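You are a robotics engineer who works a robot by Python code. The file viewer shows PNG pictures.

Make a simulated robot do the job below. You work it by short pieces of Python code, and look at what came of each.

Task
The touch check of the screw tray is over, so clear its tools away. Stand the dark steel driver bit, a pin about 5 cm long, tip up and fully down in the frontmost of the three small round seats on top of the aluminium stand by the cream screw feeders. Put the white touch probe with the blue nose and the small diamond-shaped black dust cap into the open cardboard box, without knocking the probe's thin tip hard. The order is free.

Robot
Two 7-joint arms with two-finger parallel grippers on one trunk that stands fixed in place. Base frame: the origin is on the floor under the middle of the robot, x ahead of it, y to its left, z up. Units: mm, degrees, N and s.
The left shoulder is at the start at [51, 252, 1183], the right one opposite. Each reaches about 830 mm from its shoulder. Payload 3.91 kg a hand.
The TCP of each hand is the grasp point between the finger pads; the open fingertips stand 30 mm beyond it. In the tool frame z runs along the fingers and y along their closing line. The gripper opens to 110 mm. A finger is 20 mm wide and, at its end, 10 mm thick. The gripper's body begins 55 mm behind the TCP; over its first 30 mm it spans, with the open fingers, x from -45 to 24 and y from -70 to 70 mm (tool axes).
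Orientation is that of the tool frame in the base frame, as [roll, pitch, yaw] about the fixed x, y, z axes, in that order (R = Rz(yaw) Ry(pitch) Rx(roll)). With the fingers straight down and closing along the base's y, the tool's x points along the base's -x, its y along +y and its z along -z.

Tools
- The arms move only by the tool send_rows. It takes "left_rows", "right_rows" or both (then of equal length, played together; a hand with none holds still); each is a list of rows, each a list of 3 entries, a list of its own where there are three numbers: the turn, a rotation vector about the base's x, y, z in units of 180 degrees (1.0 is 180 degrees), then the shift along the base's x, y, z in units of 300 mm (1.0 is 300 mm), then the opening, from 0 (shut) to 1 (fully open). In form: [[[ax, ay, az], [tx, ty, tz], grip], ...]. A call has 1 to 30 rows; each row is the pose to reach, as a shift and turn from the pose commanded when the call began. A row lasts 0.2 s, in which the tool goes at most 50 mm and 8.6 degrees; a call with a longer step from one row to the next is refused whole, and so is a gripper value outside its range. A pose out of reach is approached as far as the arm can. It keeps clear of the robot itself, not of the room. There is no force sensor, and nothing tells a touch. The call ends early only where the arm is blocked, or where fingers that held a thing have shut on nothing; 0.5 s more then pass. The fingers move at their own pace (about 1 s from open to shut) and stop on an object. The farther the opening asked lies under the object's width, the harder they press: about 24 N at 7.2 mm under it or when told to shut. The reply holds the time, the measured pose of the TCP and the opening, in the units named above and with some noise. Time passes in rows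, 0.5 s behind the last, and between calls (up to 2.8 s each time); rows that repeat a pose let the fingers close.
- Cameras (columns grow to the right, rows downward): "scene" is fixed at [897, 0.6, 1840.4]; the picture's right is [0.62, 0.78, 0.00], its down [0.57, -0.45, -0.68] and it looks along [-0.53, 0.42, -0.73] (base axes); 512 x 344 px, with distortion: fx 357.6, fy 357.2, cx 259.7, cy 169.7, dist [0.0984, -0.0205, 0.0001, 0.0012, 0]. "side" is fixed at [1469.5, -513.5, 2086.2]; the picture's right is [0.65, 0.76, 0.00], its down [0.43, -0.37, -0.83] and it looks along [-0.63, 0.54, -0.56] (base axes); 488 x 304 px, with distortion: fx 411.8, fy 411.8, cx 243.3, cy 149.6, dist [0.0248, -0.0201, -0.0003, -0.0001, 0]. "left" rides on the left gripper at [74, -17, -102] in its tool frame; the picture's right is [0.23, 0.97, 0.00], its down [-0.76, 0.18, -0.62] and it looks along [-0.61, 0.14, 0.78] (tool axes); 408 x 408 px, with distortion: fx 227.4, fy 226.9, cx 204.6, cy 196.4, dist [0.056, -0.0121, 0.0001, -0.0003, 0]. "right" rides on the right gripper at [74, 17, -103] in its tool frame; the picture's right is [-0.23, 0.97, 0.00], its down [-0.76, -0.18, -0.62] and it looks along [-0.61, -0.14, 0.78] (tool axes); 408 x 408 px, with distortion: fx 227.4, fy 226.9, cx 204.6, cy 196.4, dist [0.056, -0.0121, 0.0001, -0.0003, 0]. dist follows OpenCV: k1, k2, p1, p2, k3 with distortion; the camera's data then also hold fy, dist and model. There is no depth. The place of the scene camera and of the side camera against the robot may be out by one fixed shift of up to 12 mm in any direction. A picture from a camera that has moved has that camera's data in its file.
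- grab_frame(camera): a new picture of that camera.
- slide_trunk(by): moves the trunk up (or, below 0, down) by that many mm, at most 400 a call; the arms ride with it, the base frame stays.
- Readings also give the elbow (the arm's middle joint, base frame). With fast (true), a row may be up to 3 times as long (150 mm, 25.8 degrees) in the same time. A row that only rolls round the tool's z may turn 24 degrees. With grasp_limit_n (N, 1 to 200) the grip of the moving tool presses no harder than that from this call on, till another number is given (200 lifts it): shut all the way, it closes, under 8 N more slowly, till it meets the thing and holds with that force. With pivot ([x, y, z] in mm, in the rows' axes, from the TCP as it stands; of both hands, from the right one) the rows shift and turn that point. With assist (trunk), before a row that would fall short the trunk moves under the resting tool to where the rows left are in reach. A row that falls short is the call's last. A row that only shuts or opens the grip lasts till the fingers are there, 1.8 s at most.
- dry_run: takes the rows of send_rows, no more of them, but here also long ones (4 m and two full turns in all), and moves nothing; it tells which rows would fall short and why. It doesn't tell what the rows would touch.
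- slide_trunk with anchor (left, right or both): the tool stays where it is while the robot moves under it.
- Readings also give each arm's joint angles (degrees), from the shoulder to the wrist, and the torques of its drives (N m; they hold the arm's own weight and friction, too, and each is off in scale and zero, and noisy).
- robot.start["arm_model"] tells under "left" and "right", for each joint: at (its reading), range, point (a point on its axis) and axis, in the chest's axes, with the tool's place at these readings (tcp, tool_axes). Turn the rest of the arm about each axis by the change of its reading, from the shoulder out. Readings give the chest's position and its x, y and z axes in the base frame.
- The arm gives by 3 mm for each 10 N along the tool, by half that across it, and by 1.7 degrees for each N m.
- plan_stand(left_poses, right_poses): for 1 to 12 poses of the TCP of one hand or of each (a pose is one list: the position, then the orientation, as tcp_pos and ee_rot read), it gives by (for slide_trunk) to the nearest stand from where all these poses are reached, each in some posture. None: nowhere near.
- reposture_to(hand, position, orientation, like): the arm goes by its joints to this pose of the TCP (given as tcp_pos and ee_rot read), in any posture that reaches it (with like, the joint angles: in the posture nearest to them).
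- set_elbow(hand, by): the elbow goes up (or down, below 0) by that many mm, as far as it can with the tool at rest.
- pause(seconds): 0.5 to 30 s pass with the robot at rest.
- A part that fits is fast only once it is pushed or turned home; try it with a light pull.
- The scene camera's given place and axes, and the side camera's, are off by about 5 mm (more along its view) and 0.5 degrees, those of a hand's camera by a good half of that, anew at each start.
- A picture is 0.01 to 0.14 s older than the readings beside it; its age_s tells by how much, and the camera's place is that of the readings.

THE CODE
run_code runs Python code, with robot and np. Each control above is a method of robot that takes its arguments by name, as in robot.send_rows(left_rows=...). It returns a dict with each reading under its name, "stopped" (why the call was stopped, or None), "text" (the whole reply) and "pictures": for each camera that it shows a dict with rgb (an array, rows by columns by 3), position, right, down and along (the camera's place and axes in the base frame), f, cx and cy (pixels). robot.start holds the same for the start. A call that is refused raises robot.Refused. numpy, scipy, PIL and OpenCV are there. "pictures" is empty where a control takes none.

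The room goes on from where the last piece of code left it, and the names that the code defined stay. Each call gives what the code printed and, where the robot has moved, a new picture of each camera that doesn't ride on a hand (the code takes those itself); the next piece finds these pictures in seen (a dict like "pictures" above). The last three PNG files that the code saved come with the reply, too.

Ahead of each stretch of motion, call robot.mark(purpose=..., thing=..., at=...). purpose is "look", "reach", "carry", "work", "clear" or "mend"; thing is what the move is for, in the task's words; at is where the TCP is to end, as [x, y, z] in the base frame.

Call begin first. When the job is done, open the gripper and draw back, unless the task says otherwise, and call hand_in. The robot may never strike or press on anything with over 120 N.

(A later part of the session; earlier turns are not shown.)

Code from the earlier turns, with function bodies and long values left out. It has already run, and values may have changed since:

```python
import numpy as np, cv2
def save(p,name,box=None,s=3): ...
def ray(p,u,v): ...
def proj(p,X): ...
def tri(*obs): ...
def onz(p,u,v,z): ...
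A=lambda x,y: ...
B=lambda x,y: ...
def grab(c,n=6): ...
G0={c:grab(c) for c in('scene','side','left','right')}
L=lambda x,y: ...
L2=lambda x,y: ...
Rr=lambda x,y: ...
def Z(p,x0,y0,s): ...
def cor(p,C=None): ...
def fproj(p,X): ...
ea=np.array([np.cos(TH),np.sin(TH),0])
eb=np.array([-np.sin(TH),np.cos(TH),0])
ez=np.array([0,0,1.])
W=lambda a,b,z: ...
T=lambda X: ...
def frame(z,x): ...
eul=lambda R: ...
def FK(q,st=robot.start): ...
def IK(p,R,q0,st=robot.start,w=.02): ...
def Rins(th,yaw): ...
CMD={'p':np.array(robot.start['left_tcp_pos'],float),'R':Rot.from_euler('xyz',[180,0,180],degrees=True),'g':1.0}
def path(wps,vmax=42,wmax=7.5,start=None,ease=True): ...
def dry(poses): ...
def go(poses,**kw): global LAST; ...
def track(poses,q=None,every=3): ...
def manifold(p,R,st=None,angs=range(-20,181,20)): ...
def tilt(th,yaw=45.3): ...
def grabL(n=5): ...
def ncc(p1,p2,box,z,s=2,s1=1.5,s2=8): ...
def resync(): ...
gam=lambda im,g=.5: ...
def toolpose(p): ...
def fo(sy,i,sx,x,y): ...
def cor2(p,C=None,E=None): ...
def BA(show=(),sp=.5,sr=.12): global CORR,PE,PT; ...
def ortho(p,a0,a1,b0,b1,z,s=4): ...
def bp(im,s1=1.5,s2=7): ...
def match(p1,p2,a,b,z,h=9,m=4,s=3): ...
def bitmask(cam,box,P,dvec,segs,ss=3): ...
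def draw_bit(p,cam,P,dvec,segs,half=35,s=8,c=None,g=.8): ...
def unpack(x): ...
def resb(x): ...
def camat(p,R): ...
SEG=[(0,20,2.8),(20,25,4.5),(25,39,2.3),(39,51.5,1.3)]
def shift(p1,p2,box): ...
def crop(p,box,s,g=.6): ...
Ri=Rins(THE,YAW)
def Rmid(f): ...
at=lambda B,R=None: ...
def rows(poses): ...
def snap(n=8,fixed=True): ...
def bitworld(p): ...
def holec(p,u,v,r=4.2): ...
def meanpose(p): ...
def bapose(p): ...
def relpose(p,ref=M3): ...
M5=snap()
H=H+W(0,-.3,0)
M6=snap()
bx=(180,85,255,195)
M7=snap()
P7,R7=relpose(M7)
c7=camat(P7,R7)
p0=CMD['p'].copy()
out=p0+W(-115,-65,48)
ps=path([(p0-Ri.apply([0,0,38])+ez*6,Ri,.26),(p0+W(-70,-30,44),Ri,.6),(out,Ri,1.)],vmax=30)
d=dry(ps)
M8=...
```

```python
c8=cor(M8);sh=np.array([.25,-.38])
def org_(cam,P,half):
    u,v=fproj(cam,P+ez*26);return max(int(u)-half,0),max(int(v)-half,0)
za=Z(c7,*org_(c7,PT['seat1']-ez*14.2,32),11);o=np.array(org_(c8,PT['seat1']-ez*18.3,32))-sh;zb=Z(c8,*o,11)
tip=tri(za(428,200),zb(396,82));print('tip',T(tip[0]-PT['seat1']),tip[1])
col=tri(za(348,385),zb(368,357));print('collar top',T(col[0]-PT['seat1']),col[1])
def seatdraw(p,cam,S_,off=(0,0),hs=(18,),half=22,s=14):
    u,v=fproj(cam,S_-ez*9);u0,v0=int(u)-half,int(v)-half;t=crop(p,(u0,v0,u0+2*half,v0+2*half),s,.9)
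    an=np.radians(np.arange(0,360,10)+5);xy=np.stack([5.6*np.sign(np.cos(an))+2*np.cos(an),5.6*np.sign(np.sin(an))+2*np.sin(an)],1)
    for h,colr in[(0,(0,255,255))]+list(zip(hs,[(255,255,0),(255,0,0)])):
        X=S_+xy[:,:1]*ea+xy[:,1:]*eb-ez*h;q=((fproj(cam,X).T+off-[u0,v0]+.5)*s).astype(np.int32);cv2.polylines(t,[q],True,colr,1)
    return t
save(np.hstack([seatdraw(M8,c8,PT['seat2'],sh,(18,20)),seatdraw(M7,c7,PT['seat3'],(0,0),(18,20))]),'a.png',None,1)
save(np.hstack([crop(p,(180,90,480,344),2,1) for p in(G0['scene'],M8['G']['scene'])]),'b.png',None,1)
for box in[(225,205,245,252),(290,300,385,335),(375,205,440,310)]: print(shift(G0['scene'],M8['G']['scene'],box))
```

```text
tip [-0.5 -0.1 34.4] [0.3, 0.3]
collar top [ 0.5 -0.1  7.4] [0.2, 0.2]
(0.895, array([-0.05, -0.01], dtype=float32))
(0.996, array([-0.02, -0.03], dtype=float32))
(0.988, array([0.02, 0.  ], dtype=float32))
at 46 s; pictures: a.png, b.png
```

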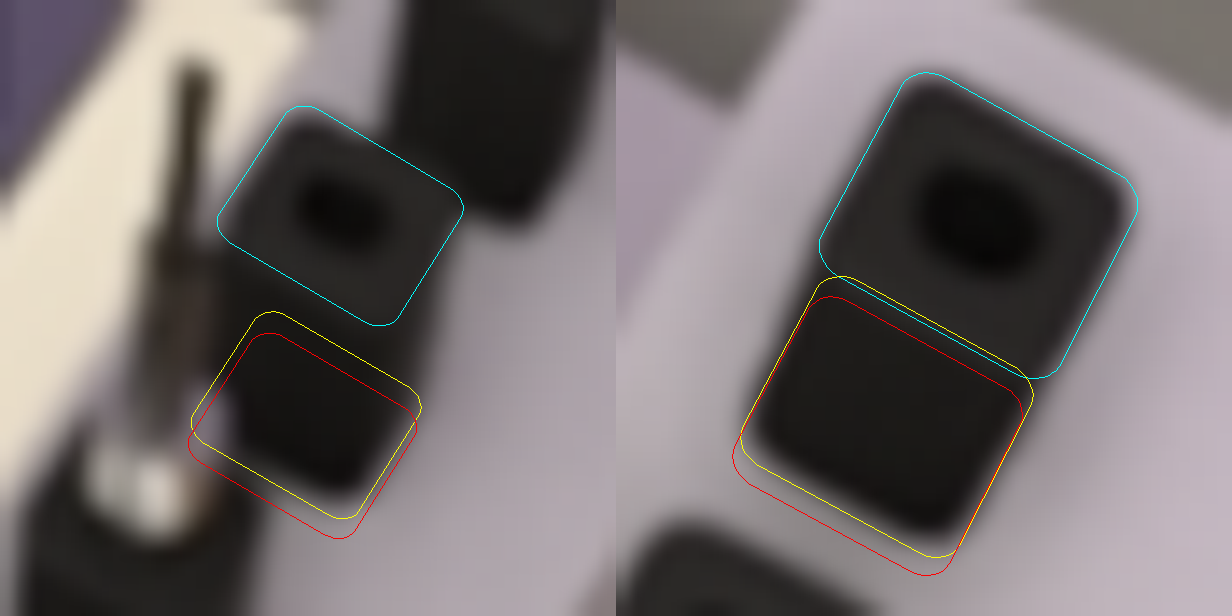

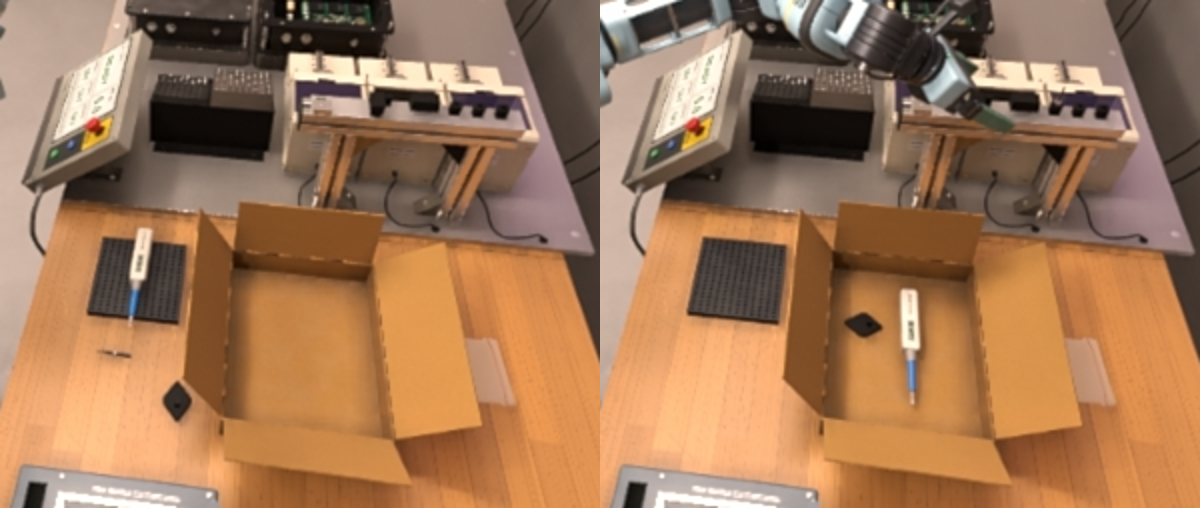

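Request:
hand_in()

```text
Handed in.
```

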